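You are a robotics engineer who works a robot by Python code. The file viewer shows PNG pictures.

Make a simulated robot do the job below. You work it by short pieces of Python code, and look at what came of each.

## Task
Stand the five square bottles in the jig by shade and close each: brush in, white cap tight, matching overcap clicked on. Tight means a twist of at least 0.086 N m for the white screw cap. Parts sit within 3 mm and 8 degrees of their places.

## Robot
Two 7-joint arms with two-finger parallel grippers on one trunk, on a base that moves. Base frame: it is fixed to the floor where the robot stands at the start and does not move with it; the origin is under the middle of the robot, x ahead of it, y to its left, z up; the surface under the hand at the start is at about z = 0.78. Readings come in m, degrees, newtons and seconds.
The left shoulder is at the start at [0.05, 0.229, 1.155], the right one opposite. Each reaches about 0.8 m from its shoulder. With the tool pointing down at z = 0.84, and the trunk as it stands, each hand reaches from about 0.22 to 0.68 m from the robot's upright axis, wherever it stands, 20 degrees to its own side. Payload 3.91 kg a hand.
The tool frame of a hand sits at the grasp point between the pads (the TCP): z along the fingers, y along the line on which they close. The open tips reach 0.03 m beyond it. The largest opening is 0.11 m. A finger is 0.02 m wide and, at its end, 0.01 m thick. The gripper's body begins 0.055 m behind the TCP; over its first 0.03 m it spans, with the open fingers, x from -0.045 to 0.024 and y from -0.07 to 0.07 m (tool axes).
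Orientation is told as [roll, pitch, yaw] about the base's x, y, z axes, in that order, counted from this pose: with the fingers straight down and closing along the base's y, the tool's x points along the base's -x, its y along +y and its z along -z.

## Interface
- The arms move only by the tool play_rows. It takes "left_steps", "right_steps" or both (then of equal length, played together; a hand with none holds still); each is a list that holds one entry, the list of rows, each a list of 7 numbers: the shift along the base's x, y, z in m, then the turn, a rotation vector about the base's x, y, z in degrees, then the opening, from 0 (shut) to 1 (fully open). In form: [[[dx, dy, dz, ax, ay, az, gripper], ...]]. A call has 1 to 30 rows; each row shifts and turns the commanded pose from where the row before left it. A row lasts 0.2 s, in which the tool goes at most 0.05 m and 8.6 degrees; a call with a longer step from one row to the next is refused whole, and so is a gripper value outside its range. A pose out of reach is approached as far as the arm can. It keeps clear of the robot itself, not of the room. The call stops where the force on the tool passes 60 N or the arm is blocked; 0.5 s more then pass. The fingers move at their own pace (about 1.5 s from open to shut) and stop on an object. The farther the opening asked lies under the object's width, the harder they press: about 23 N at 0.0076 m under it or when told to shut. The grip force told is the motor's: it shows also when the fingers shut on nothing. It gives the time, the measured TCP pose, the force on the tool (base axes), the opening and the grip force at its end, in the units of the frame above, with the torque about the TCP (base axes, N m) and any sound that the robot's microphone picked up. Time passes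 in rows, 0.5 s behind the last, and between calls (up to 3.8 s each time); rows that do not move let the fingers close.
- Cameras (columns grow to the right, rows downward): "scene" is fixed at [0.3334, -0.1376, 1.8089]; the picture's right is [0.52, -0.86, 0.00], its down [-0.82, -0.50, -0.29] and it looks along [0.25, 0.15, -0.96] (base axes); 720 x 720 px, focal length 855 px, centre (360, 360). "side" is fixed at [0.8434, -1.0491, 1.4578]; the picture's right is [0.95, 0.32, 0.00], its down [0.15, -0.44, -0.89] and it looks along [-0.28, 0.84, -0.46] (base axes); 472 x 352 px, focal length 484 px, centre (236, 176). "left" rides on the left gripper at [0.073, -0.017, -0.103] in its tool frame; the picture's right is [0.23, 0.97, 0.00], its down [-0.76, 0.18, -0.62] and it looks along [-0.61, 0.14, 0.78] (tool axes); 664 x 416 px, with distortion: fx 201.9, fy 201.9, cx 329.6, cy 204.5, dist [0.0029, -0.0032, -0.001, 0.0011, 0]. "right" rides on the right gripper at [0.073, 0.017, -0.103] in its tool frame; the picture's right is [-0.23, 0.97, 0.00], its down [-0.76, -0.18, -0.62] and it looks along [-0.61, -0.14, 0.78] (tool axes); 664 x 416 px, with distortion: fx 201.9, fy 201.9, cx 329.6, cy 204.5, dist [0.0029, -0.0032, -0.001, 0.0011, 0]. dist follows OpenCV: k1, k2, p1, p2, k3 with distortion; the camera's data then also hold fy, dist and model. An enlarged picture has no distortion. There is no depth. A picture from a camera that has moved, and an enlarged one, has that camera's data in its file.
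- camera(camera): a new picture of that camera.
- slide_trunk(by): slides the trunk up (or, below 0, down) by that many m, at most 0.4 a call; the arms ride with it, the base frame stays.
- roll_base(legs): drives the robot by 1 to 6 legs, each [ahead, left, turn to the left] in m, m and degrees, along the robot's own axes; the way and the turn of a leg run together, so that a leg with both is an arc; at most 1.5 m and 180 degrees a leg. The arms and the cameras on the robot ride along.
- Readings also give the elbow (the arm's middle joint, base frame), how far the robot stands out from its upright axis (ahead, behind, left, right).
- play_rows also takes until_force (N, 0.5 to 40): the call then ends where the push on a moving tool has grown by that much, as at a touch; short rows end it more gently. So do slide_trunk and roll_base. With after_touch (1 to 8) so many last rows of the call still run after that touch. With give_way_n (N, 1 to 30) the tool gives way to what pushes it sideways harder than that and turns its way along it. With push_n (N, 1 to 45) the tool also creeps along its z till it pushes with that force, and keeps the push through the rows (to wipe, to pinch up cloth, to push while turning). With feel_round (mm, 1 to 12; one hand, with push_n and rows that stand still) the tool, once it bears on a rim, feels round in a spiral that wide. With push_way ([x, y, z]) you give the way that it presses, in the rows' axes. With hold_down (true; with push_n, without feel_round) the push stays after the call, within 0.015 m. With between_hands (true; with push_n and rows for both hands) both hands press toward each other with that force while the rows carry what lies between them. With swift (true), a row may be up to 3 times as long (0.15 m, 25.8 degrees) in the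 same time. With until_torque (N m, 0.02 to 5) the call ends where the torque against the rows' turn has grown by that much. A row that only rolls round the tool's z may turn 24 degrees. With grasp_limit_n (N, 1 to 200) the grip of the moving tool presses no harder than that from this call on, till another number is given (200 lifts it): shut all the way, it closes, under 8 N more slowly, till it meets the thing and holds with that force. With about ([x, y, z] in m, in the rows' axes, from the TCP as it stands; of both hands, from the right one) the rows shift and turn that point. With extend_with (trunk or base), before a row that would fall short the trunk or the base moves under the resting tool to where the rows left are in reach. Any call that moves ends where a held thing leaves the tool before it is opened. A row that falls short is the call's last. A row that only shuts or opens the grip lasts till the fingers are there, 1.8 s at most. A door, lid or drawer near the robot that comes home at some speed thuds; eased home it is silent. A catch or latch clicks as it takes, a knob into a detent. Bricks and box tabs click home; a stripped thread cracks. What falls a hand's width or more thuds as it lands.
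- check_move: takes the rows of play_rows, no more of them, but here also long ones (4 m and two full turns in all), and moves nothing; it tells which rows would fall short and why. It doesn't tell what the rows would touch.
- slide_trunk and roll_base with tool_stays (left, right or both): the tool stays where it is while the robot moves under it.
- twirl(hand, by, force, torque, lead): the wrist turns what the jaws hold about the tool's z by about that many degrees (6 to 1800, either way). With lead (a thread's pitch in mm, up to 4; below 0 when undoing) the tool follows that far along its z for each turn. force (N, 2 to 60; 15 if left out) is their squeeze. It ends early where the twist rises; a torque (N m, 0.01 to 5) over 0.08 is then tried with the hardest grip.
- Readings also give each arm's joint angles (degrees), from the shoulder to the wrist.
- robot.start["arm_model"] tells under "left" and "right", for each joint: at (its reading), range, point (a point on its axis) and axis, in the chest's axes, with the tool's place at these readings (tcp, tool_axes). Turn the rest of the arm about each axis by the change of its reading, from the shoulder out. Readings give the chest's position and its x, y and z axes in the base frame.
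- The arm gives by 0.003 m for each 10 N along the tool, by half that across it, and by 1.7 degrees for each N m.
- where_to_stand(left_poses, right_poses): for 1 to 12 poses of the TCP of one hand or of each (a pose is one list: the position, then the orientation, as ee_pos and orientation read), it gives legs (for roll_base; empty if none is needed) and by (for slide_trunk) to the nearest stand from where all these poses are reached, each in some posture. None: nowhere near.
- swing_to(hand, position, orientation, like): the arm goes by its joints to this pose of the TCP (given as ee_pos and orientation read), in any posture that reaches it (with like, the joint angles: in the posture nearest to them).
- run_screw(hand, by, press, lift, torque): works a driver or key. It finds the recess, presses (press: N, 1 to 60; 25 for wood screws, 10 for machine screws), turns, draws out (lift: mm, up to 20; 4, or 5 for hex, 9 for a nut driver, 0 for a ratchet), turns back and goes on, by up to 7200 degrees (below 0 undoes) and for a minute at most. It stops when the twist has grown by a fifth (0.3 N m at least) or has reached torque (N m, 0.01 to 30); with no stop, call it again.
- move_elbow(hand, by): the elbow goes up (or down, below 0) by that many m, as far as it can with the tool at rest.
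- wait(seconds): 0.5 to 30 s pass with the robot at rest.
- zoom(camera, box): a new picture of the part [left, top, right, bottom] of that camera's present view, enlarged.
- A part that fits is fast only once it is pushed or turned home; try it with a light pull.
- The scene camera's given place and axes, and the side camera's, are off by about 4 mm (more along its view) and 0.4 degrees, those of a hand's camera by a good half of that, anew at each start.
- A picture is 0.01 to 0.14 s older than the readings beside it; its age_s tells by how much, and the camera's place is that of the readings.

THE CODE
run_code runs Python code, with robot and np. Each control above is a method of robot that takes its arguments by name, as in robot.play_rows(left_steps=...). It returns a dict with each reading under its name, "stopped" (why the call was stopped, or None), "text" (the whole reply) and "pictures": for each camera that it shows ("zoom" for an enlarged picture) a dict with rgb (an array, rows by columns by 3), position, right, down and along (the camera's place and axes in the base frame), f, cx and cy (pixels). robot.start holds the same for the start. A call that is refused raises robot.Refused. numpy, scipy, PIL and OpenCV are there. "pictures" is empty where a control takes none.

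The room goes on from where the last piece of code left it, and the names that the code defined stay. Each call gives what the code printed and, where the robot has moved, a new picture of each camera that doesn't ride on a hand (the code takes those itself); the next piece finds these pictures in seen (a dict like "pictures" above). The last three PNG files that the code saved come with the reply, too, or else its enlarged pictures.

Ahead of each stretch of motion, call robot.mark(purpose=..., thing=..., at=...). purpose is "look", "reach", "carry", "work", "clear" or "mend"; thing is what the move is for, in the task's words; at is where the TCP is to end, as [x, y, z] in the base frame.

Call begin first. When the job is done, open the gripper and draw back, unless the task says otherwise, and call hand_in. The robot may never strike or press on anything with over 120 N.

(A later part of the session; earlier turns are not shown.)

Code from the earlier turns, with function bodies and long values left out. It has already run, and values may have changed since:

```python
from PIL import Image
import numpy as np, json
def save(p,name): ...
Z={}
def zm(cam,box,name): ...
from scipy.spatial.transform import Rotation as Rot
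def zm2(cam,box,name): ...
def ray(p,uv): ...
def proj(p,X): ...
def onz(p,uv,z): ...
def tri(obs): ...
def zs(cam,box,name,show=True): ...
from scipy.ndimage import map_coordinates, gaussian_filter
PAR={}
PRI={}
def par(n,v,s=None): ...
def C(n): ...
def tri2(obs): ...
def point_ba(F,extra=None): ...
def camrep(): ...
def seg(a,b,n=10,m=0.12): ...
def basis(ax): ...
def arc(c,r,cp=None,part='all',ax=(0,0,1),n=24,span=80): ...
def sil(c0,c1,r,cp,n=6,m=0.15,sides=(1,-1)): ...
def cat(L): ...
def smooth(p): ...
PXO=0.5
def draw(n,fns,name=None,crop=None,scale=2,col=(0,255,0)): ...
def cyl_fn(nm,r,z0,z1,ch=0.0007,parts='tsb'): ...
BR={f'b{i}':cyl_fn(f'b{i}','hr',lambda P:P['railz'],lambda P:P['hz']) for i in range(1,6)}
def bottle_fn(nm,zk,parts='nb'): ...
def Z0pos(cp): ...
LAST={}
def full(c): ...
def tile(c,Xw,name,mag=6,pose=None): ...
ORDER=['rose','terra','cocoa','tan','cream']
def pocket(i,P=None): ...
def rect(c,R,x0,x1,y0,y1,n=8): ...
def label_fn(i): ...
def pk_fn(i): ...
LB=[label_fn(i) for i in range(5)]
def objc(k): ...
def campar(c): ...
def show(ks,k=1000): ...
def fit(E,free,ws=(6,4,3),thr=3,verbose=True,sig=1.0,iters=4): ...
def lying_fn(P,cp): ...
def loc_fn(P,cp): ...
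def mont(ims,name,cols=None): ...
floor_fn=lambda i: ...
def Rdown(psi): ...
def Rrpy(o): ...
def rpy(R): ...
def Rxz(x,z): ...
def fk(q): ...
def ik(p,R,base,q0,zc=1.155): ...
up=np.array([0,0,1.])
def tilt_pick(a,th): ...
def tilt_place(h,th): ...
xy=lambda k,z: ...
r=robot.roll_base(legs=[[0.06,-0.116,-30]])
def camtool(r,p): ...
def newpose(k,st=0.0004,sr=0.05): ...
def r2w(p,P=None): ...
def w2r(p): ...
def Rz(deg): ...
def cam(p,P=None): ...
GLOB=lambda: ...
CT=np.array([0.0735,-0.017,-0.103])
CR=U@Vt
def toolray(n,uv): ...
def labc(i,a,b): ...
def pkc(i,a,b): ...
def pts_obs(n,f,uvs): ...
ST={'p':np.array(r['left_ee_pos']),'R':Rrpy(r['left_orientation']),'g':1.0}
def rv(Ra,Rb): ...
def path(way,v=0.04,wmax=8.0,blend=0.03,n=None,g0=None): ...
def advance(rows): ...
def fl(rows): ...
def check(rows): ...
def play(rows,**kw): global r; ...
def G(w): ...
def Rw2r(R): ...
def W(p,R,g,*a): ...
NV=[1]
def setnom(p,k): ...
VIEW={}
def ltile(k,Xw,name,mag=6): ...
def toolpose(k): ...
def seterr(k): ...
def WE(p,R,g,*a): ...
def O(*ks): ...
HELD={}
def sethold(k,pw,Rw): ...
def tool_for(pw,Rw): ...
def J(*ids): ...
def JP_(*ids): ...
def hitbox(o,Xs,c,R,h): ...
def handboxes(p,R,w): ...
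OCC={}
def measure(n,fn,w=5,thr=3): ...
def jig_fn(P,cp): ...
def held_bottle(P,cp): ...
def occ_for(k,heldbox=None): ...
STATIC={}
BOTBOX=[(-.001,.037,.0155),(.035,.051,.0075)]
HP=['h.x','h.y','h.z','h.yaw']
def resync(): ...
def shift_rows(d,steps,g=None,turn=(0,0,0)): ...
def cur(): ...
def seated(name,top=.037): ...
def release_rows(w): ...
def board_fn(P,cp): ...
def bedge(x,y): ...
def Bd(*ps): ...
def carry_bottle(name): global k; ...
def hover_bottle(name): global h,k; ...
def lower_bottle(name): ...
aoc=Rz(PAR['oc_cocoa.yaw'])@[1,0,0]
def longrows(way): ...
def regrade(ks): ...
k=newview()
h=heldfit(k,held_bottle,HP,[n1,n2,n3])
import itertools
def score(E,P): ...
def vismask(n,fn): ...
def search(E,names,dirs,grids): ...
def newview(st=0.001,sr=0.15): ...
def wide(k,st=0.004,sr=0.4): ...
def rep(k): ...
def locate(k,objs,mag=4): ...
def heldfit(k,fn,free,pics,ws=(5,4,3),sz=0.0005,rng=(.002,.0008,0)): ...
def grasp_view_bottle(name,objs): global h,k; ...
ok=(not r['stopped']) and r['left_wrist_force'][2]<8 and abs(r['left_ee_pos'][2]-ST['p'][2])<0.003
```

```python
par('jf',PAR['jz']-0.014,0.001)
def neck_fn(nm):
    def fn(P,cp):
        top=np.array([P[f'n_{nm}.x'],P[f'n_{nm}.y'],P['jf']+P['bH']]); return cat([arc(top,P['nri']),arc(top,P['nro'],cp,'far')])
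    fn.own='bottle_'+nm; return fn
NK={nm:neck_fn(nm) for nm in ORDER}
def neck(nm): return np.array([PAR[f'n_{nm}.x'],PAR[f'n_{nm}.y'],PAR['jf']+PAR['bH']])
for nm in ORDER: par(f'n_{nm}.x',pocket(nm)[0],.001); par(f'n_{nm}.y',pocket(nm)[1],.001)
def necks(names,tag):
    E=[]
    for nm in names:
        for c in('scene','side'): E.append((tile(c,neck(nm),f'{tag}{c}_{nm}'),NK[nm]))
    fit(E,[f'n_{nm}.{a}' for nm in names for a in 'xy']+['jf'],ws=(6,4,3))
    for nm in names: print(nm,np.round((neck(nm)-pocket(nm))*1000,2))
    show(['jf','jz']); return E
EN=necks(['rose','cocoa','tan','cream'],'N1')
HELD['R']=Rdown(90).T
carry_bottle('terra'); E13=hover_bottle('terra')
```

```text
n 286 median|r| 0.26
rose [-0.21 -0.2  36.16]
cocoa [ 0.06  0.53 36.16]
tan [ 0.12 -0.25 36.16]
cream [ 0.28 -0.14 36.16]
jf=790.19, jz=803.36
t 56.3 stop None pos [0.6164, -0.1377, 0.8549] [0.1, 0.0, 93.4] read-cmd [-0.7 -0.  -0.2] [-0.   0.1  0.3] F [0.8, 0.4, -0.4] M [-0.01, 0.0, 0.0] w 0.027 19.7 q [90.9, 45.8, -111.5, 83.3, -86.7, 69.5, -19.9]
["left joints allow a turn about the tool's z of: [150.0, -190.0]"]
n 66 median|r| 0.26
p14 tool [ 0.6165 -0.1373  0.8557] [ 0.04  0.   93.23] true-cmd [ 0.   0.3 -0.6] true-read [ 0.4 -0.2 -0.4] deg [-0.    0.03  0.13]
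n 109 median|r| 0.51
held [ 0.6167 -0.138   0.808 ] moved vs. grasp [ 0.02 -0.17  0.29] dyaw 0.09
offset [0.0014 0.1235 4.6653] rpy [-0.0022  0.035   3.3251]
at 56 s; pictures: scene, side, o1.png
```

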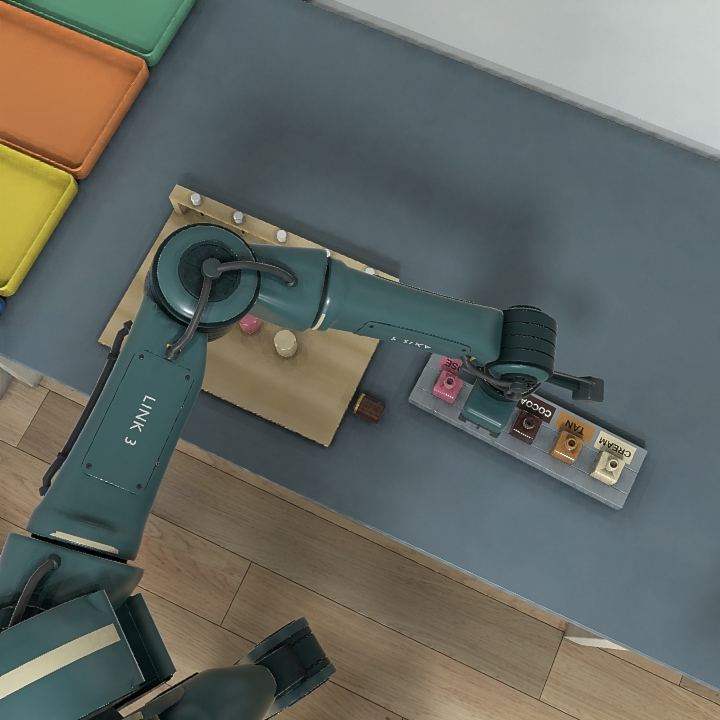

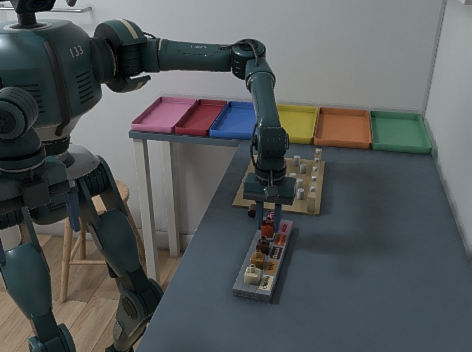

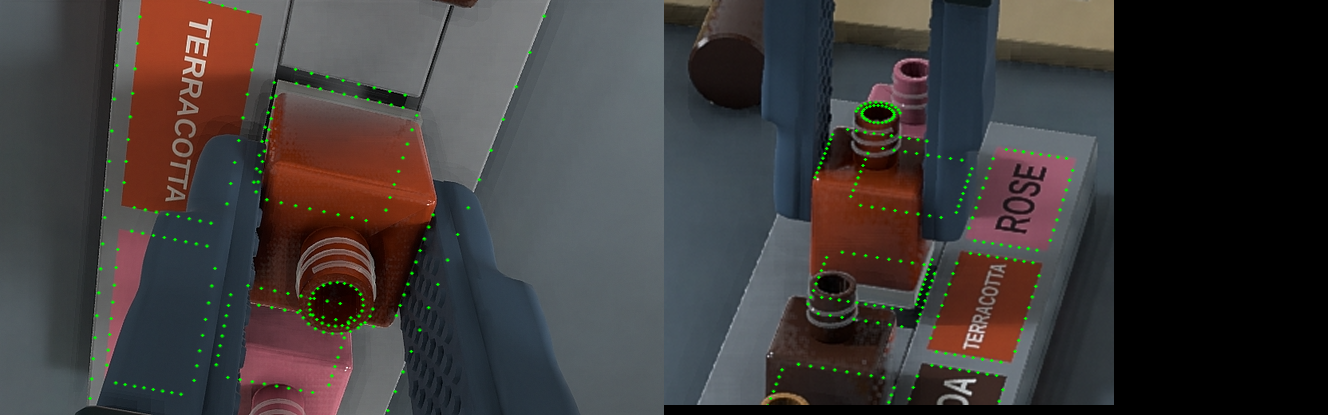

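```python
def lower_bottle(name):
    d=pocket(name)-h; dz=d[2]-0.0135; dy=PAR['jyaw']-Rot.from_matrix(HELD['Rw']@Rz(PAR['h.yaw'])).as_euler('xyz',degrees=True)[2]
    robot.mark(purpose='carry',thing=name+' bottle',at=list(ST['p']+[d[0],d[1],dz]))
    play(shift_rows(d,[-.003]+[(dz+.003)/4]*4,turn=(0,0,dy*0.7)),until_force=8)
    if r['stopped']: resync()
lower_bottle('terra')
ok=(not r['stopped']) and r['left_wrist_force'][2]<8 and abs(r['left_ee_pos'][2]-ST['p'][2])<0.003
print(ok)
RB=Rdown(95.5)
def go_brush(b,lift=.06,close=True,g0=None):
    p,R=cur(); gp=xy(b,PAR['railz']+0.0025+0.03); g=G(.028); zc=max(p[2]+lift,.905)
    rows=path([W([p[0],p[1],zc-.008],R,g0 or ST['g'],.025),W((p+gp)/2*[1,1,0]+[0,0,zc+.005],RB,g,.045),W(gp+[0,0,.034],RB,g,.045),W(gp,RB,g,.015)])
    if close: rows+=[[0]*6+[G(.003)]]
    robot.mark(purpose='reach',thing='brush',at=list(w2r(gp))); play(rows)
if ok:
    seated('terra')
    robot.mark(purpose='clear',thing='terracotta bottle',at=list(ST['p']+[0,0,.05])); play(release_rows(.040))
    go_brush('b5',close=False)
    k=newview(); occ_for(k); E14=locate(k,O('b5','w5','w4','w3','oc_cream','oc_rose'),mag=4)
    n1=f'{k}_b5'; n2=tile('side',objc('b5'),'sv'); mont([draw(n1,[BR['b5']],scale=1),draw(n2,[BR['b5']],scale=1.2)],'o1.png')
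```

```text
t 57.7 stop None pos [0.6184, -0.1385, 0.8385] [0.0, 0.0, 92.9] read-cmd [ 1.3 -0.7  1.6] [-0.  0. -0.] F [-0.3, -0.1, -0.2] M [0.02, -0.03, 0.02] w 0.027 19.6 q [88.8, 45.1, -111.8, 82.2, -87.7, 67.5, -20.3]
["left joints allow a turn about the tool's z of: [150.0, -190.0]"]
True
t 58.2 stop None pos [0.6183, -0.1385, 0.8386] [-0.1, 0.0, 92.9] read-cmd [ 1.2 -0.7  1.7] [ 0.  -0.1 -0. ] F [-0.5, 0.2, 0.1] M [0.0, -0.03, 0.0] w 0.0399 0.0 q [88.8, 45.1, -111.8, 82.2, -87.7, 67.5, -20.3]
["left joints allow a turn about the tool's z of: [150.0, -190.0]"]
t 60.6 stop None pos [0.681, 0.0644, 0.8648] [-0.1, 0.0, 95.5] read-cmd [-1.4 -0.3 -0.1] [ 0.  -0.1  0. ] F [-0.5, 0.6, -0.8] M [-0.02, -0.01, 0.02] w 0.0277 0.1 q [89.6, 67.4, -109.5, 75.4, -85.0, 70.7, -47.5]
["left joints allow a turn about the tool's z of: [120.0, -220.0]"]
n 44 median|r| 0.38
p15 tool [0.6804 0.0652 0.8646] [ 0.05 -0.04 95.53] true-cmd [-1.4  0.4 -1.4] true-read [ 0.7  0.2 -0.2] deg [0.04 0.05 0.03]
at 61 s; pictures: scene, side, o1.png
```

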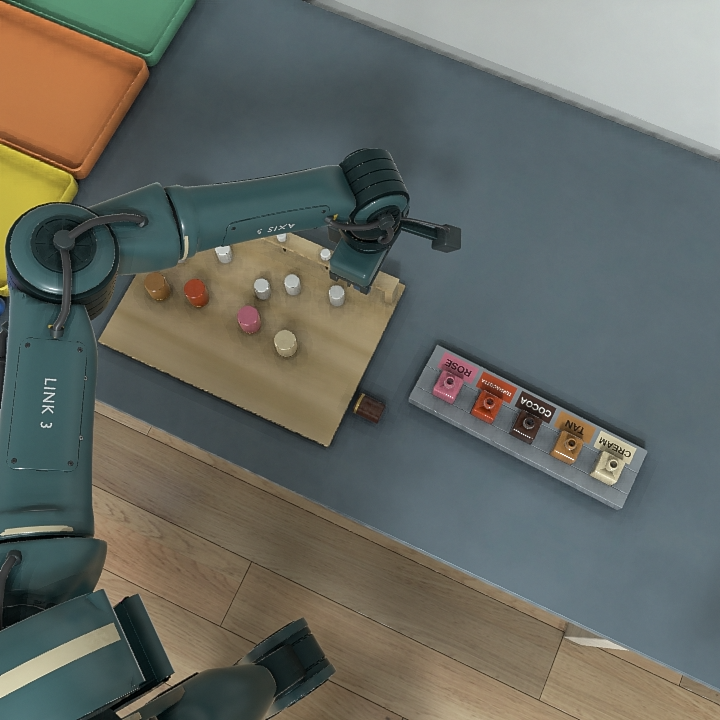

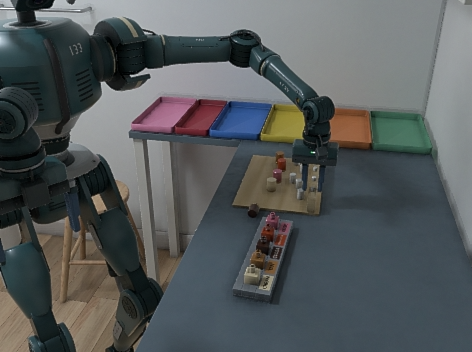

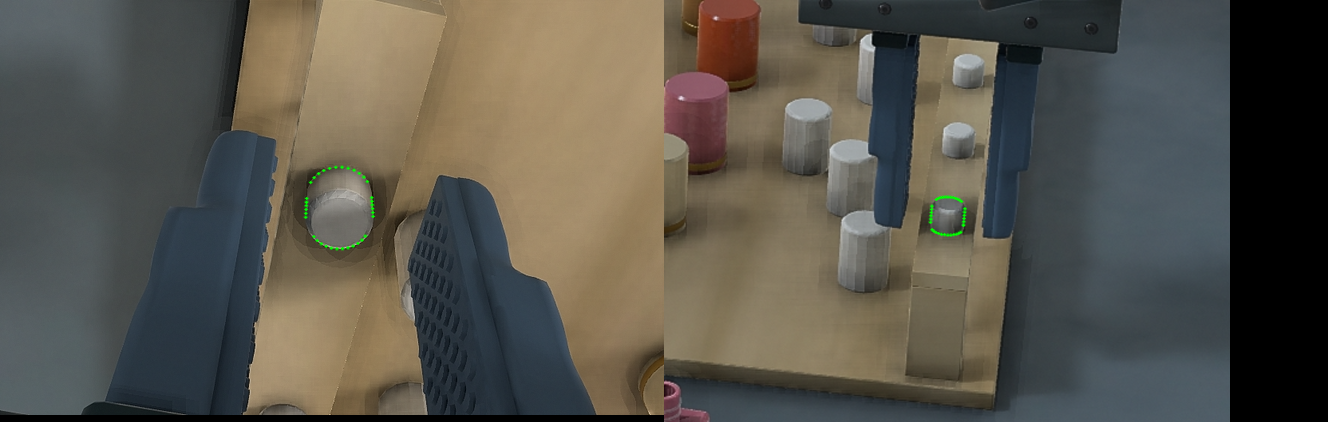

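```python
EN=necks(ORDER,'N2')
p,R=toolpose(k); gp=xy('b5',PAR['railz']+0.032); d=gp-p; print(d)
robot.mark(purpose='reach',thing='brush',at=list(ST['p']+d))
play([list(d)+[0,0,0,ST['g']],[0]*6+[G(.003)]])
par('sl',0.0425); par('sr',0.0016)
def held_brush(P,cp):
    c=np.array([P['h.x'],P['h.y'],P['h.z']]); ax=HELD['Rw'][:,2]; hh=P['hz']-P['railz']; top=c+ax*hh
    return cat([arc(top,P['hr']-.0007,cp,'far',ax=ax,span=50),arc(c,P['hr'],cp,'near',ax=ax,span=50),sil(c,top,P['hr'],cp,n=3)])
held_brush.own='held'
def brush_grasp_view(b,objs):
    global k,h
    k=newview(); occ_for(k); E=locate(k,objs); n1=ltile(k,objc(b),'held',5)
    p,R=toolpose(k); HELD['R']=R.T@Rz(5.5); HELD['p']=R.T@(xy(b,PAR['railz'])-p)*[1,0,1]
    Z[n1]['occ']=[]
    h=heldfit(k,held_brush,HP[:2],[n1],rng=(.0012,.0004,0)); sethold(k,h,HELD['Rw']); return draw(n1,[held_brush],scale=1)
im=brush_grasp_view('b5',O('w5','w4','w3','oc_cream','oc_rose'))
Image.fromarray(im).save('o1.png')
```

```text
n 358 median|r| 0.25
rose [-0.2  -0.21 36.14]
terra [-0.27 -0.24 36.14]
cocoa [ 0.05  0.47 36.14]
tan [ 0.12 -0.27 36.14]
cream [ 0.3  -0.15 36.14]
jf=790.17, jz=803.36
[ 0.0014 -0.0004  0.0009]
t 61.4 stop None pos [0.6839, 0.0646, 0.8663] [-0.1, -0.1, 95.5] read-cmd [0.1 0.3 0.5] [ 0.1 -0.1  0. ] F [0.5, 1.1, 0.8] M [0.01, 0.01, 0.01] w 0.0107 16.0 q [89.6, 67.0, -109.3, 74.7, -84.9, 71.0, -47.8]
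["left joints allow a turn about the tool's z of: [120.0, -220.0]"]
n 9 median|r| 0.07
p16 tool [0.6822 0.0645 0.8673] [ 0.    0.01 95.52] true-cmd [-1.1  0.1  0.3] true-read [-0.2 -0.4 -0. ] deg [-0.01  0.    0.02]
n 6 median|r| 0.36
held [0.6819 0.0649 0.8336] moved vs. grasp [-0.22  0.07 -0.  ] dyaw 0.0
held in tool [-0.4   0.21 33.77]
at 61 s; pictures: scene, side, o1.png
```

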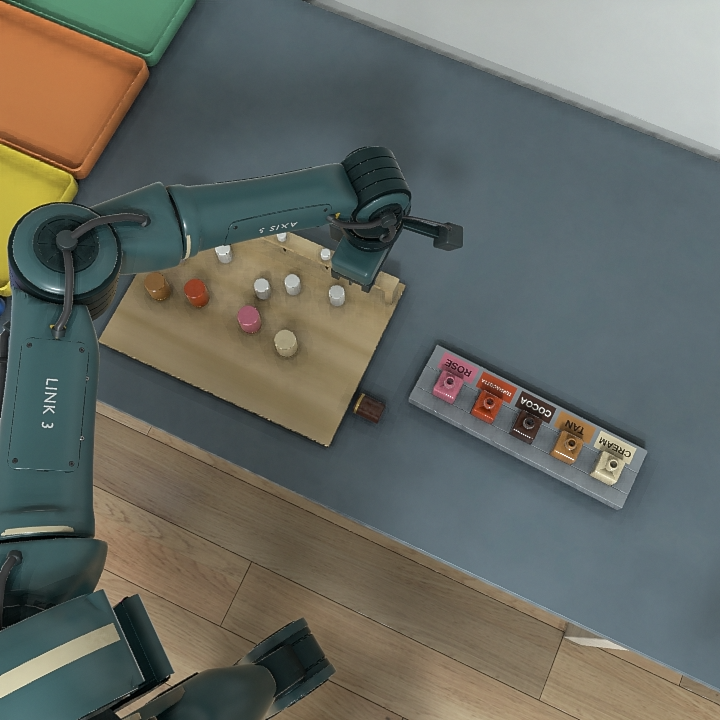

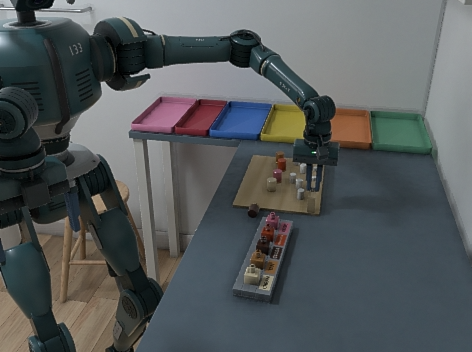

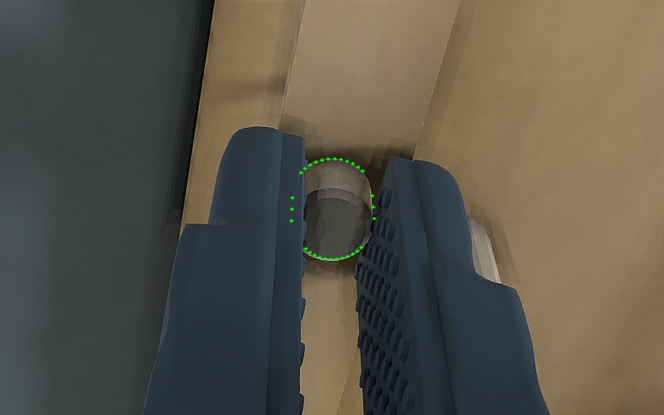

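```python
def carry_brush(nm):
    p0,R0_=cur(); g=ST['g']; tp=neck(nm)+up*(PAR['sl']+0.005)-RB@HELD['p']
    rows=path([W(p0+[0,0,.055],R0_,g,.018),W(p0+[0,0,.076],R0_,g,.025),W(tp*[1,1,0]+[0,0,p0[2]+.076],RB,g,.04),W(tp,RB,g,.012)])
    robot.mark(purpose='carry',thing='brush for the '+nm+' bottle',at=list(w2r(tp-[0,0,.047]))); play(rows)
carry_brush('cream')
BRBOX=[(-.002,.011,.007),(-.044,0,.003)]
k=newview(); occ_for(k,BRBOX)
def jig_objs(nm,necks_=True):
    i=ORDER.index(nm); ids=[j for j in(i+1,i,i-1) if 0<=j<5]
    return J(*ids)+[('jig',jig_fn,pocket(i)+[-.02,-.02,0])]
E15=locate(k,jig_objs('cream'))
n1=ltile(k,neck('cream')+up*.018,'held',5); n2=tile('side',neck('cream')+up*.02,f'{k}_side')
mont([draw(n1,[NK['cream']]+LB,scale=1.3),draw(n2,[NK['cream']],scale=1.8,crop=(100,20,400,330))],'o1.png')
```

```text
t 64.8 stop None pos [0.6275, -0.2957, 0.9208] [-0.1, 0.0, 95.5] read-cmd [ 1.3 -1.1  1.2] [ 0.  -0.1  0. ] F [0.2, 0.3, -0.2] M [-0.03, -0.02, -0.01] w 0.0107 16.5 q [92.7, 18.2, -105.9, 54.8, -79.2, 79.2, -19.4]
["left joints allow a turn about the tool's z of: [150.0, -190.0]"]
n 82 median|r| 0.49
p17 tool [ 0.6271 -0.2946  0.9205] [ 0.01  0.02 95.41] true-cmd [ 1.4 -0.2 -0.3] true-read [ 0.4  0.3 -1.3] deg [-0.03  0.01 -0.09]
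at 65 s; pictures: scene, side, o1.png
```

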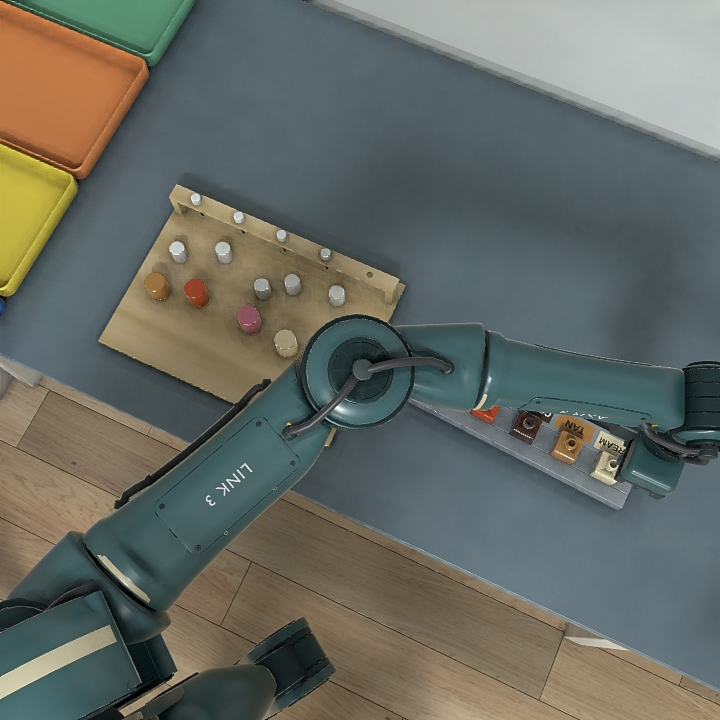

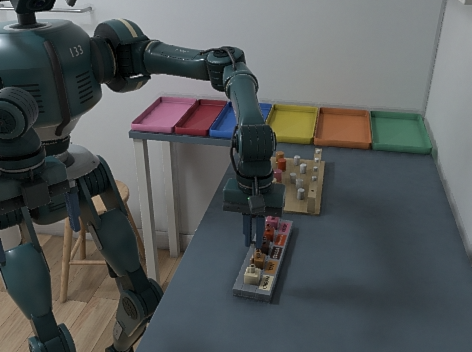

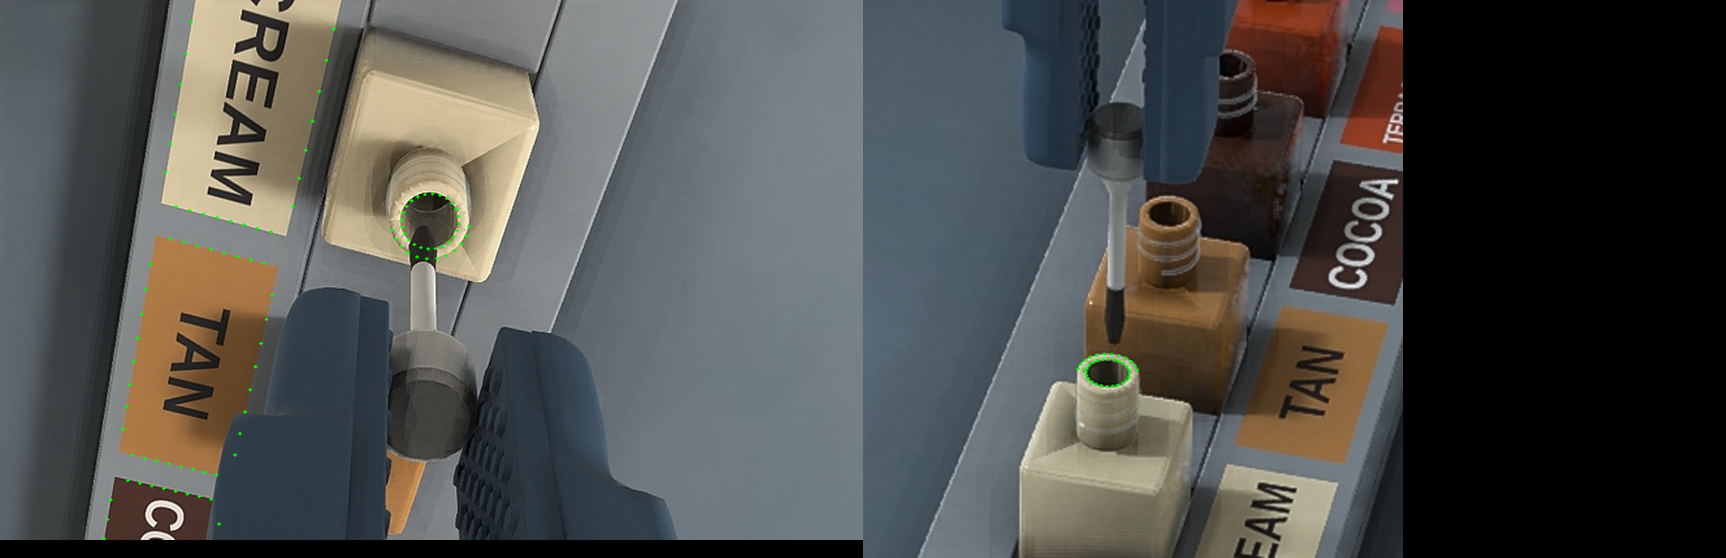

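```python
par('h.a',0,.02); par('h.b',0,.02)
def held_brush2(P,cp):
    c=np.array([P['h.x'],P['h.y'],P['h.z']]); ax=HELD['Rw'][:,2]+[P['h.a'],P['h.b'],0]; ax=ax/np.linalg.norm(ax); hh=P['hz']-P['railz']; top=c+ax*hh
    return cat([arc(top,P['hr']-.0007,cp,'far',ax=ax,span=35),arc(c,P['hr'],cp,'near',ax=ax,span=35),sil(c-ax*.014,c-ax*.030,P['sr'],cp,n=8,m=0),sil(c-ax*.032,c-ax*.037,P['sr']+.0002,cp,n=4,m=0),
                (np.array([c-ax*P['sl']]*3)+np.outer([-.0003,0,.0003],np.cross(ax,cp-c)/np.linalg.norm(np.cross(ax,cp-c))),np.array([np.cross(ax,cp-c)/np.linalg.norm(np.cross(ax,cp-c))]*3))])
held_brush2.own='held'
print(tri2([(n1,(424/1.3,227/1.3)),(n2,((1115-863)/1.8+100,343/1.8+20))]),neck('cream'))
def brush_hover_fit(nm,extra=()):
    global h,tipw
    n1=ltile(k,neck(nm)+up*.018,'held',5); n2=tile('side',neck(nm)+up*.02,f'{k}_side')
    Z[n1]['occ']=[b for b in OCC[k] if len(b)>3 and b[3]!='held']; Z[n2]['occ']=Z[n1]['occ']
    par('h.a',0,.02); par('h.b',0,.02)
    h=heldfit(k,held_brush2,HP[:3]+['h.a','h.b']+list(extra),[n1,n2],rng=(.0012,.0004,0))
    ax=HELD['Rw'][:,2]+[PAR['h.a'],PAR['h.b'],0]; tipw=h-ax*PAR['sl']; print('head-neck',np.round((h-neck(nm))*1000,2),'tip-neck',np.round((tipw-neck(nm))*1000,2),'lean deg',np.round(np.degrees(ax[:2]),1))
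    return [draw(n1,[NK[nm],held_brush2],scale=1.3,crop=(200,60,480,400)),draw(n2,[NK[nm],held_brush2],scale=1.6,crop=(150,40,330,310))]
mont(brush_hover_fit('cream',['sl','sr']),'o1.png'); show(['sl','sr'])
```

```text
(array([ 0.6275, -0.2967,  0.8489]), [0.0, 0.0]) [ 0.6254 -0.2941  0.8395]
n 88 median|r| 0.47
held [ 0.627  -0.2945  0.8871] moved vs. grasp [ 0.14 -0.25  0.39] dyaw 0.0
head-neck [ 1.57 -0.45 47.62] tip-neck [ 1.6  -1.08  5.39] lean deg [-0.   0.9]
sl=42.24, sr=1.65
at 65 s; pictures: o1.png
```

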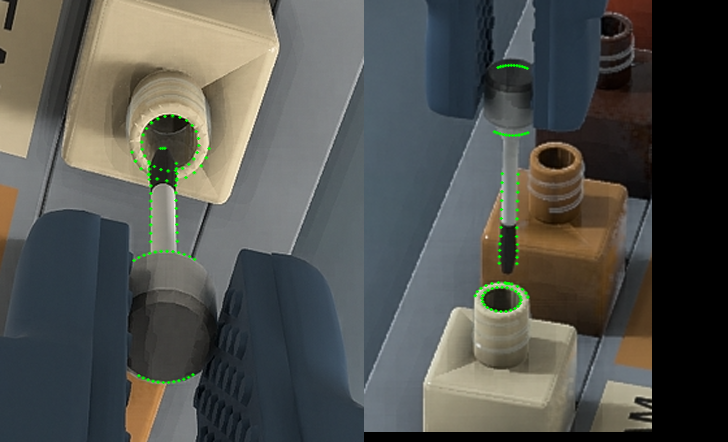

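```python
def lower_brush(nm):
    d=neck(nm)-h; dt=neck(nm)-tipw; dz=d[2]-0.0004; dm=(d+dt)/2
    rows=shift_rows(dm,[-.003]+[(dz+.003+.002)/9]*9+[-.002]); 
    for w in rows[1:10]: w[0]+=(d-dm)[0]/9; w[1]+=(d-dm)[1]/9
    robot.mark(purpose='carry',thing='brush into the '+nm+' bottle',at=list(ST['p']+[d[0],d[1],dz]))
    play(rows,until_force=4)
    if r['stopped']: resync()
def brush_seat_view(nm):
    global k,h
    k=newview(); occ_for(k,BRBOX); locate(k,jig_objs(nm))
    n1=ltile(k,neck(nm),'held',5); n2=tile('side',neck(nm),f'{k}_side'); Z[n1]['occ']=[STATIC['rose']]; Z[n2]['occ']=[STATIC['rose']]
    h=heldfit(k,held_brush,HP[:3],[n1,n2],rng=(.0008,.0004,0)); print('head-neck',np.round((h-neck(nm))*1000,2))
    mont([draw(n1,[held_brush],scale=1.5,crop=(200,80,480,340)),draw(n2,[held_brush],scale=2.2,crop=(150,80,330,260))],'o1.png')
lower_brush('cream'); brush_seat_view('cream')
```

```text
t 67.3 stop None pos [0.6246, -0.2926, 0.8722] [-0.1, 0.0, 95.5] read-cmd [-0.   1.5  0.7] [ 0.  -0.1  0. ] F [1.6, -0.4, 1.0] M [0.02, -0.02, 0.01] w 0.0107 16.6 q [88.0, 17.5, -107.0, 53.7, -81.1, 74.7, -19.4]
["left joints allow a turn about the tool's z of: [150.0, -190.0]"]
n 68 median|r| 0.49
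p18 tool [ 0.6237 -0.293   0.8717] [ 0.02  0.04 95.35] true-cmd [-0.4  1.1 -1. ] true-read [ 0.7  0.1 -1.9] deg [-0.04  0.02 -0.15]
n 52 median|r| 1.27
held [ 0.6234 -0.2928  0.8383] moved vs. grasp [-0.06 -0.23  0.33] dyaw 0.0
head-neck [-2.07  1.26 -1.23]
at 67 s; pictures: scene, side, o1.png
```

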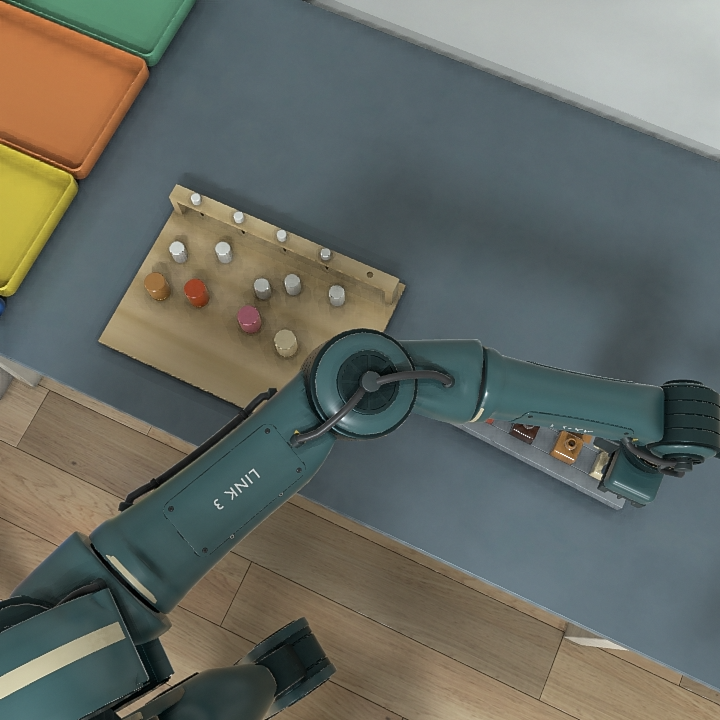

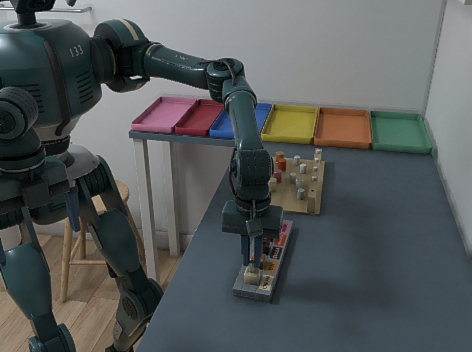

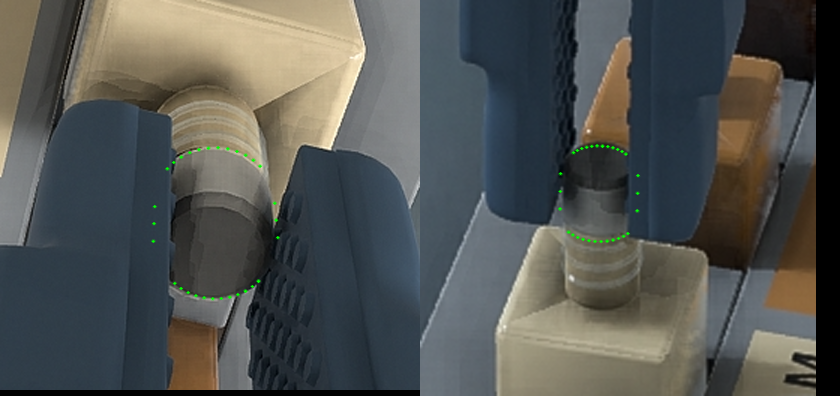

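```python
def go_brush(b,close=True):
    p,R=cur(); gp=xy(b,PAR['railz']+0.003+0.03); g=G(.028); zc=.905
    rows=path([W([p[0],p[1],zc-.004],R,g,.02),W((p+gp)/2*[1,1,0]+[0,0,zc+.005],RB,g,.045),W(gp+[0,0,.034],RB,g,.045),W(gp,RB,g,.012)])
    if close: rows+=[[0]*6+[G(.003)]]
    robot.mark(purpose='reach',thing='brush',at=list(w2r(gp))); play(rows)
robot.mark(purpose='clear',thing='brush in the cream bottle',at=list(ST['p']+[0,0,.03])); play(release_rows(.024))
go_brush('b4')
def top_fn(tag,r,z0,z1,ch=.0007,parts='tsb'):
    def fn(P,cp):
        x,y,z=P[tag+'.x'],P[tag+'.y'],P[tag+'.z']; a=z+z0(P); b=z+z1(P); L=[]
        if 't' in parts: L.append(arc((x,y,b),P[r]-ch,cp,'far',span=60))
        if 's' in parts: L.append(sil((x,y,a),(x,y,b),P[r],cp))
        if 'b' in parts: L.append(arc((x,y,a),P[r],cp,'near',span=60))
        return cat(L)
    return fn
BH={nm:top_fn('bh_'+nm,'hr',lambda P:0,lambda P:P['hz']-P['railz']) for nm in ORDER}
def p3(tag): return np.array([PAR[tag+'.'+a] for a in 'xyz'])
def check_top(tag,fn,p0,dzc,cams=('scene','side'),extra=()):
    for a,v in zip('xyz',p0): par(tag+'.'+a,v,.002)
    E=[(tile(c,p0+up*dzc,f'{tag}_{c}'),fn) for c in cams]; nm3=[tag+'.'+a for a in 'xyz']; g=np.arange(-.0012,.00121,.0006)
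    search(E,nm3,np.eye(3),[g,g,g]); fit(E,nm3+list(extra),ws=(4,3,3),verbose=False); print(tag,'offset mm',np.round((p3(tag)-p0)*1000,2))
    ims=[]
    for n,_ in E:
        u,v=proj(C(n),p0+up*dzc); u=int(np.clip(u,110,Z[n]['rgb'].shape[1]-110));v=int(np.clip(v,110,Z[n]['rgb'].shape[0]-110)); ims.append(draw(n,[fn],scale=1.6,crop=(u-110,v-110,u+110,v+110)))
    return ims
ims=check_top('bh_cream',BH['cream'],neck('cream'),0)
im=brush_grasp_view('b4',O('w5','w4','w3','w2','oc_cream','oc_rose','oc_terra'))
mont(ims+[im[40:392,150:500]],'o1.png')
```

```text
t 67.8 stop None pos [0.6242, -0.2928, 0.8721] [-0.2, -0.1, 95.5] read-cmd [-0.4  1.3  0.6] [ 0.1 -0.2  0. ] F [-0.8, 0.2, 0.3] M [-0.01, 0.0, -0.02] w 0.0238 0.2 q [88.0, 17.5, -107.0, 53.8, -81.1, 74.7, -19.3]
["left joints allow a turn about the tool's z of: [150.0, -190.0]"]
t 71.7 stop None pos [0.6745, 0.1262, 0.8664] [-0.2, -0.1, 95.5] read-cmd [-1.  2.  1.] [ 0.1 -0.2  0. ] F [2.3, 0.3, 0.6] M [0.02, -0.08, 0.0] w 0.0107 16.4 q [91.0, 74.5, -111.2, 75.8, -84.8, 70.3, -54.3]
["left joints allow a turn about the tool's z of: [110.0, -220.0]"]
bh_cream offset mm [-0.83  0.5  -0.06]
n 78 median|r| 0.45
p19 tool [0.6744 0.1256 0.866 ] [-0.02  0.01 95.51] true-cmd [-0.6  1.2 -0.5] true-read [ 1.3 -0.9 -0.8] deg [-0.01 -0.03  0.01]
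n 8 median|r| 0.23
held [0.6744 0.1243 0.8336] moved vs. grasp [-0.11  0.02  0.  ] dyaw 0.0
held in tool [ 1.22  0.11 32.47]
at 72 s; pictures: scene, side, o1.png
```

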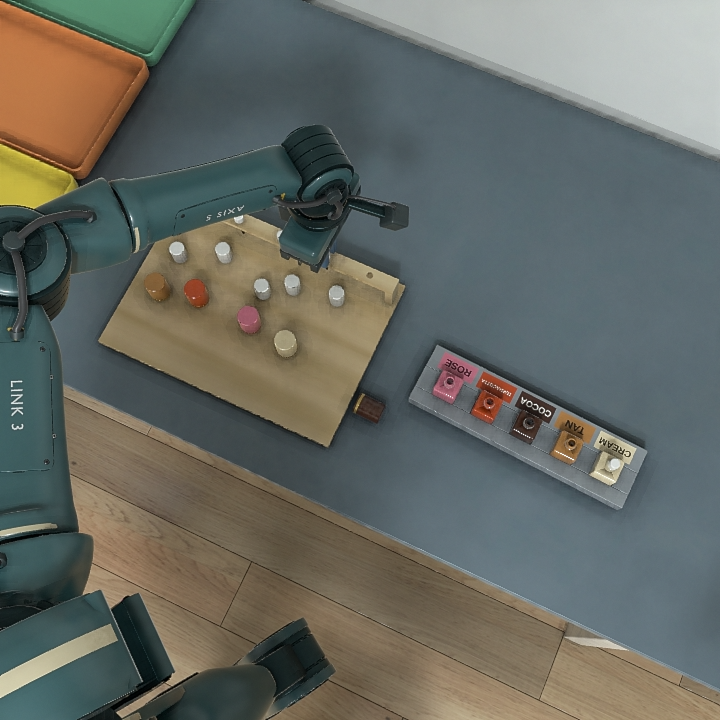

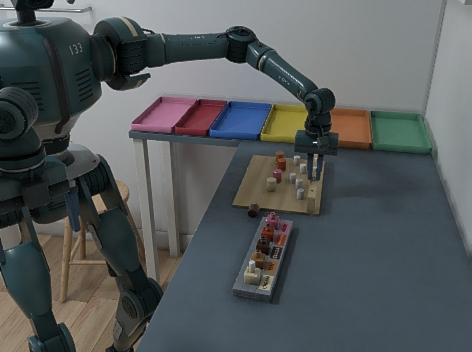

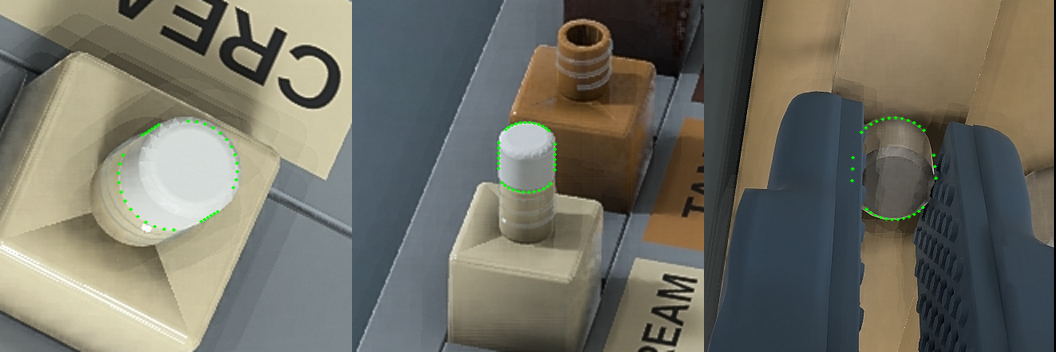

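```python
def lower_brush(nm,gain=0.75):
    d=neck(nm)-h; dt=neck(nm)-tipw; dz=d[2]-0.0003; dm=(d+dt)/2*gain; d=d*gain
    rows=shift_rows(dm,[-.003]+[(dz+.003+.002)/9]*9+[-.002]); 
    for w in rows[1:10]: w[0]+=(d-dm)[0]/9; w[1]+=(d-dm)[1]/9
    robot.mark(purpose='carry',thing='brush into the '+nm+' bottle',at=list(ST['p']+[d[0],d[1],dz]))
    play(rows,until_force=4)
    if r['stopped']: resync()
def do_brush(nm):
    global k
    carry_brush(nm); k=newview(); occ_for(k,BRBOX); locate(k,jig_objs(nm)+[('neck',NK[nm],neck(nm))])
    ims=brush_hover_fit(nm)
    good=np.linalg.norm((tipw-neck(nm))[:2])<.003 and np.linalg.norm((h-neck(nm))[:2])<.003 and abs(h[2]-neck(nm)[2]-.0475)<.003
    if good:
        lower_brush(nm); n2=tile('side',neck(nm),'sv'); ims.append(draw(n2,[],scale=1.6,crop=(150,40,330,310)))
    mont(ims,'o1.png'); return good
def brushed(nm): STATIC[nm+'n']=(neck(nm)+[0,0,-.002],Rz(PAR['jyaw']),np.array([.0075,.0075,.0135]),'bottle_'+nm)
brushed('cream')
print(do_brush('tan'))
```

```text
t 75.3 stop None pos [0.6211, -0.2399, 0.9171] [-0.1, 0.0, 95.5] read-cmd [-1.9  1.3 -0.9] [ 0.  -0.1  0. ] F [0.5, -0.5, -0.5] M [0.04, 0.0, 0.02] w 0.0107 16.6 q [94.1, 29.4, -106.6, 69.3, -81.4, 77.7, -16.2]
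["left joints allow a turn about the tool's z of: [150.0, -190.0]"]
n 133 median|r| 0.24
p20 tool [ 0.6215 -0.2405  0.9181] [-0.05  0.11 95.46] true-cmd [-0.9  0.5 -1.1] true-read [ 0.8 -0.3 -0.4] deg [-0.1  -0.06 -0.04]
n 101 median|r| 0.26
held [ 0.6218 -0.2419  0.8858] moved vs. grasp [ 0.27 -0.12  0.1 ] dyaw 0.0
head-neck [-0.65  0.36 46.27] tip-neck [0.14 0.22 4.04] lean deg [-1.1  0.2]
t 77.8 stop None pos [0.6227, -0.2405, 0.8723] [-0.1, -0.1, 95.5] read-cmd [-0.7  1.   0.9] [ 0.1 -0.1  0. ] F [-1.5, 0.3, -0.6] M [-0.02, 0.0, -0.02] w 0.0107 16.9 q [89.4, 28.2, -107.6, 67.0, -83.5, 73.4, -16.8]
["left joints allow a turn about the tool's z of: [150.0, -190.0]"]
True
at 78 s; pictures: scene, side, o1.png
```

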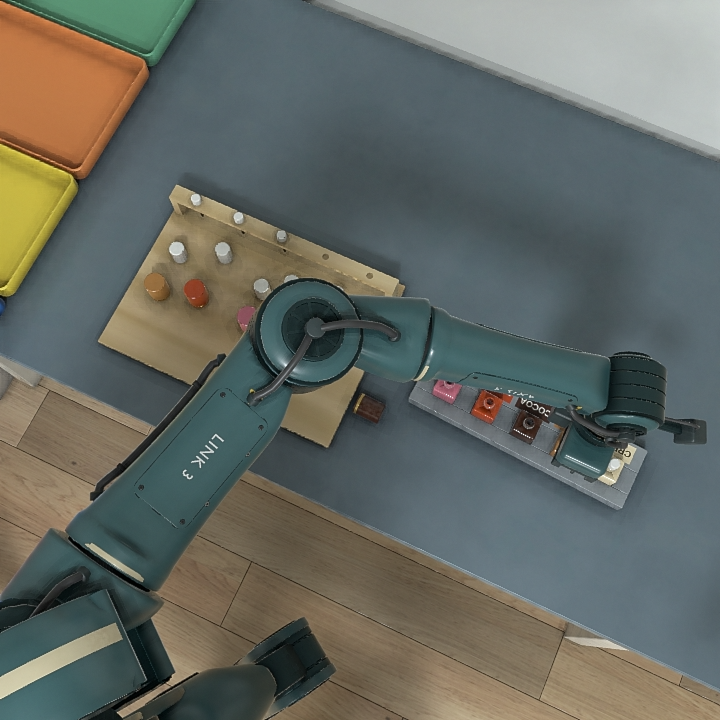

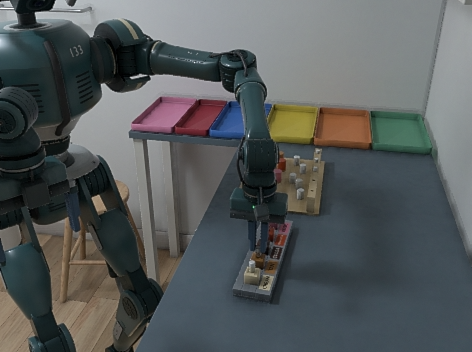

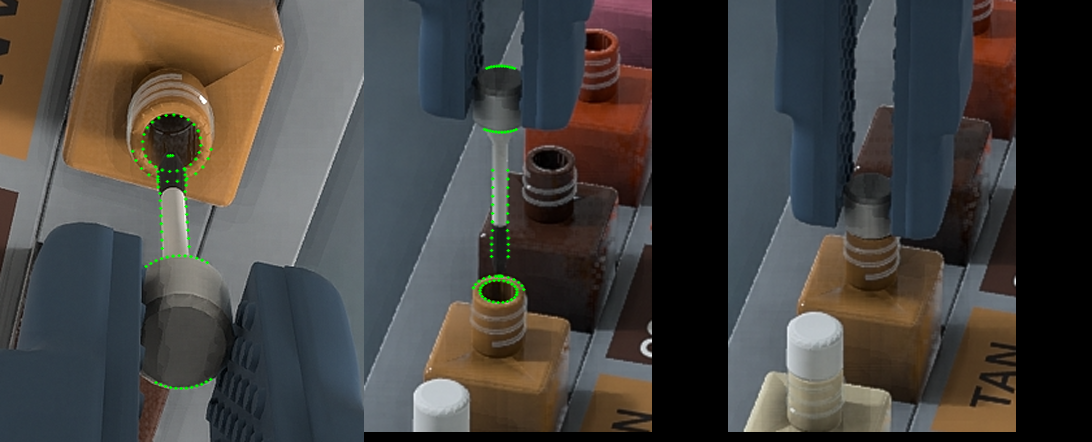

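```python
def next_brush(prev,b,nm,objs):
    robot.mark(purpose='clear',thing='brush in the '+prev+' bottle',at=list(ST['p']+[0,0,.03])); play(release_rows(.024)); brushed(prev)
    go_brush(b); ims=check_top('bh_'+prev,BH[prev],neck(prev),0); im=brush_grasp_view(b,objs); mont(ims+[im[40:392,150:500]],'o0.png')
    if 0.009<r['left_gripper_width']<0.0125 and abs(HELD['p'][0])<.004: return do_brush(nm)
    print('grasp doubtful')
print(next_brush('tan','b3','cocoa',O('w4','w3','w2','w1','oc_rose','oc_terra','oc_tan')))
```

```text
t 78.4 stop None pos [0.6214, -0.2412, 0.8724] [-0.1, -0.1, 95.4] read-cmd [-2.   0.3  1. ] [ 0.1 -0.1 -0.1] F [0.6, 0.1, 0.3] M [0.0, 0.02, 0.01] w 0.0236 0.0 q [89.5, 28.2, -107.6, 67.0, -83.5, 73.5, -16.7]
["left joints allow a turn about the tool's z of: [150.0, -190.0]"]
t 82.3 stop None pos [0.668, 0.1857, 0.8655] [-0.1, -0.1, 95.4] read-cmd [-0.6  1.9  0.1] [ 0.1 -0.1 -0.1] F [0.0, -0.4, 0.3] M [0.0, 0.01, -0.02] w 0.0108 16.9 q [92.2, 80.4, -112.0, 73.6, -83.9, 71.1, -62.6]
["left joints allow a turn about the tool's z of: [110.0, -230.0]"]
bh_tan offset mm [-0.32  0.03  0.14]
n 100 median|r| 0.32
p21 tool [0.668  0.1856 0.8663] [ 0.05 -0.01 95.48] true-cmd [-0.   1.7 -0.2] true-read [ 1.  -0.2 -0.4] deg [ 0.01  0.05 -0.02]
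n 8 median|r| 0.22
held [0.6681 0.184  0.8336] moved vs. grasp [-0.08  0.04  0.  ] dyaw 0.0
held in tool [ 1.66  0.08 32.77]
t 85.9 stop None pos [0.6199, -0.1875, 0.9186] [-0.1, -0.1, 95.4] read-cmd [-0.1  0.6  0.3] [ 0.1 -0.1 -0.1] F [-0.5, 0.2, -0.7] M [0.01, 0.01, 0.0] w 0.0108 16.6 q [95.0, 39.2, -106.7, 79.2, -83.6, 77.6, -16.0]
["left joints allow a turn about the tool's z of: [150.0, -190.0]"]
n 131 median|r| 0.25
p22 tool [ 0.619  -0.1876  0.9185] [-0.02  0.08 95.45] true-cmd [-0.5  0.4 -1. ] true-read [ 0.3  0.3 -1.2] deg [-0.08 -0.03 -0.05]
n 99 median|r| 0.31
held [ 0.6193 -0.1895  0.8857] moved vs. grasp [ 0.23 -0.24  0.03] dyaw 0.0
head-neck [-0.24  0.09 46.22] tip-neck [ 0.11 -0.47  3.98] lean deg [-0.5  0.8]
t 88.5 stop None pos [0.6189, -0.1866, 0.8736] [-0.1, -0.1, 95.4] read-cmd [-1.3  1.6  1.8] [ 0.1 -0.1 -0.1] F [0.2, 0.5, 0.2] M [-0.03, 0.0, -0.01] w 0.0108 16.9 q [90.1, 38.1, -107.7, 77.3, -86.0, 72.9, -16.2]
["left joints allow a turn about the tool's z of: [150.0, -190.0]"]
True
at 89 s; pictures: scene, side, o0.png, o1.png
```

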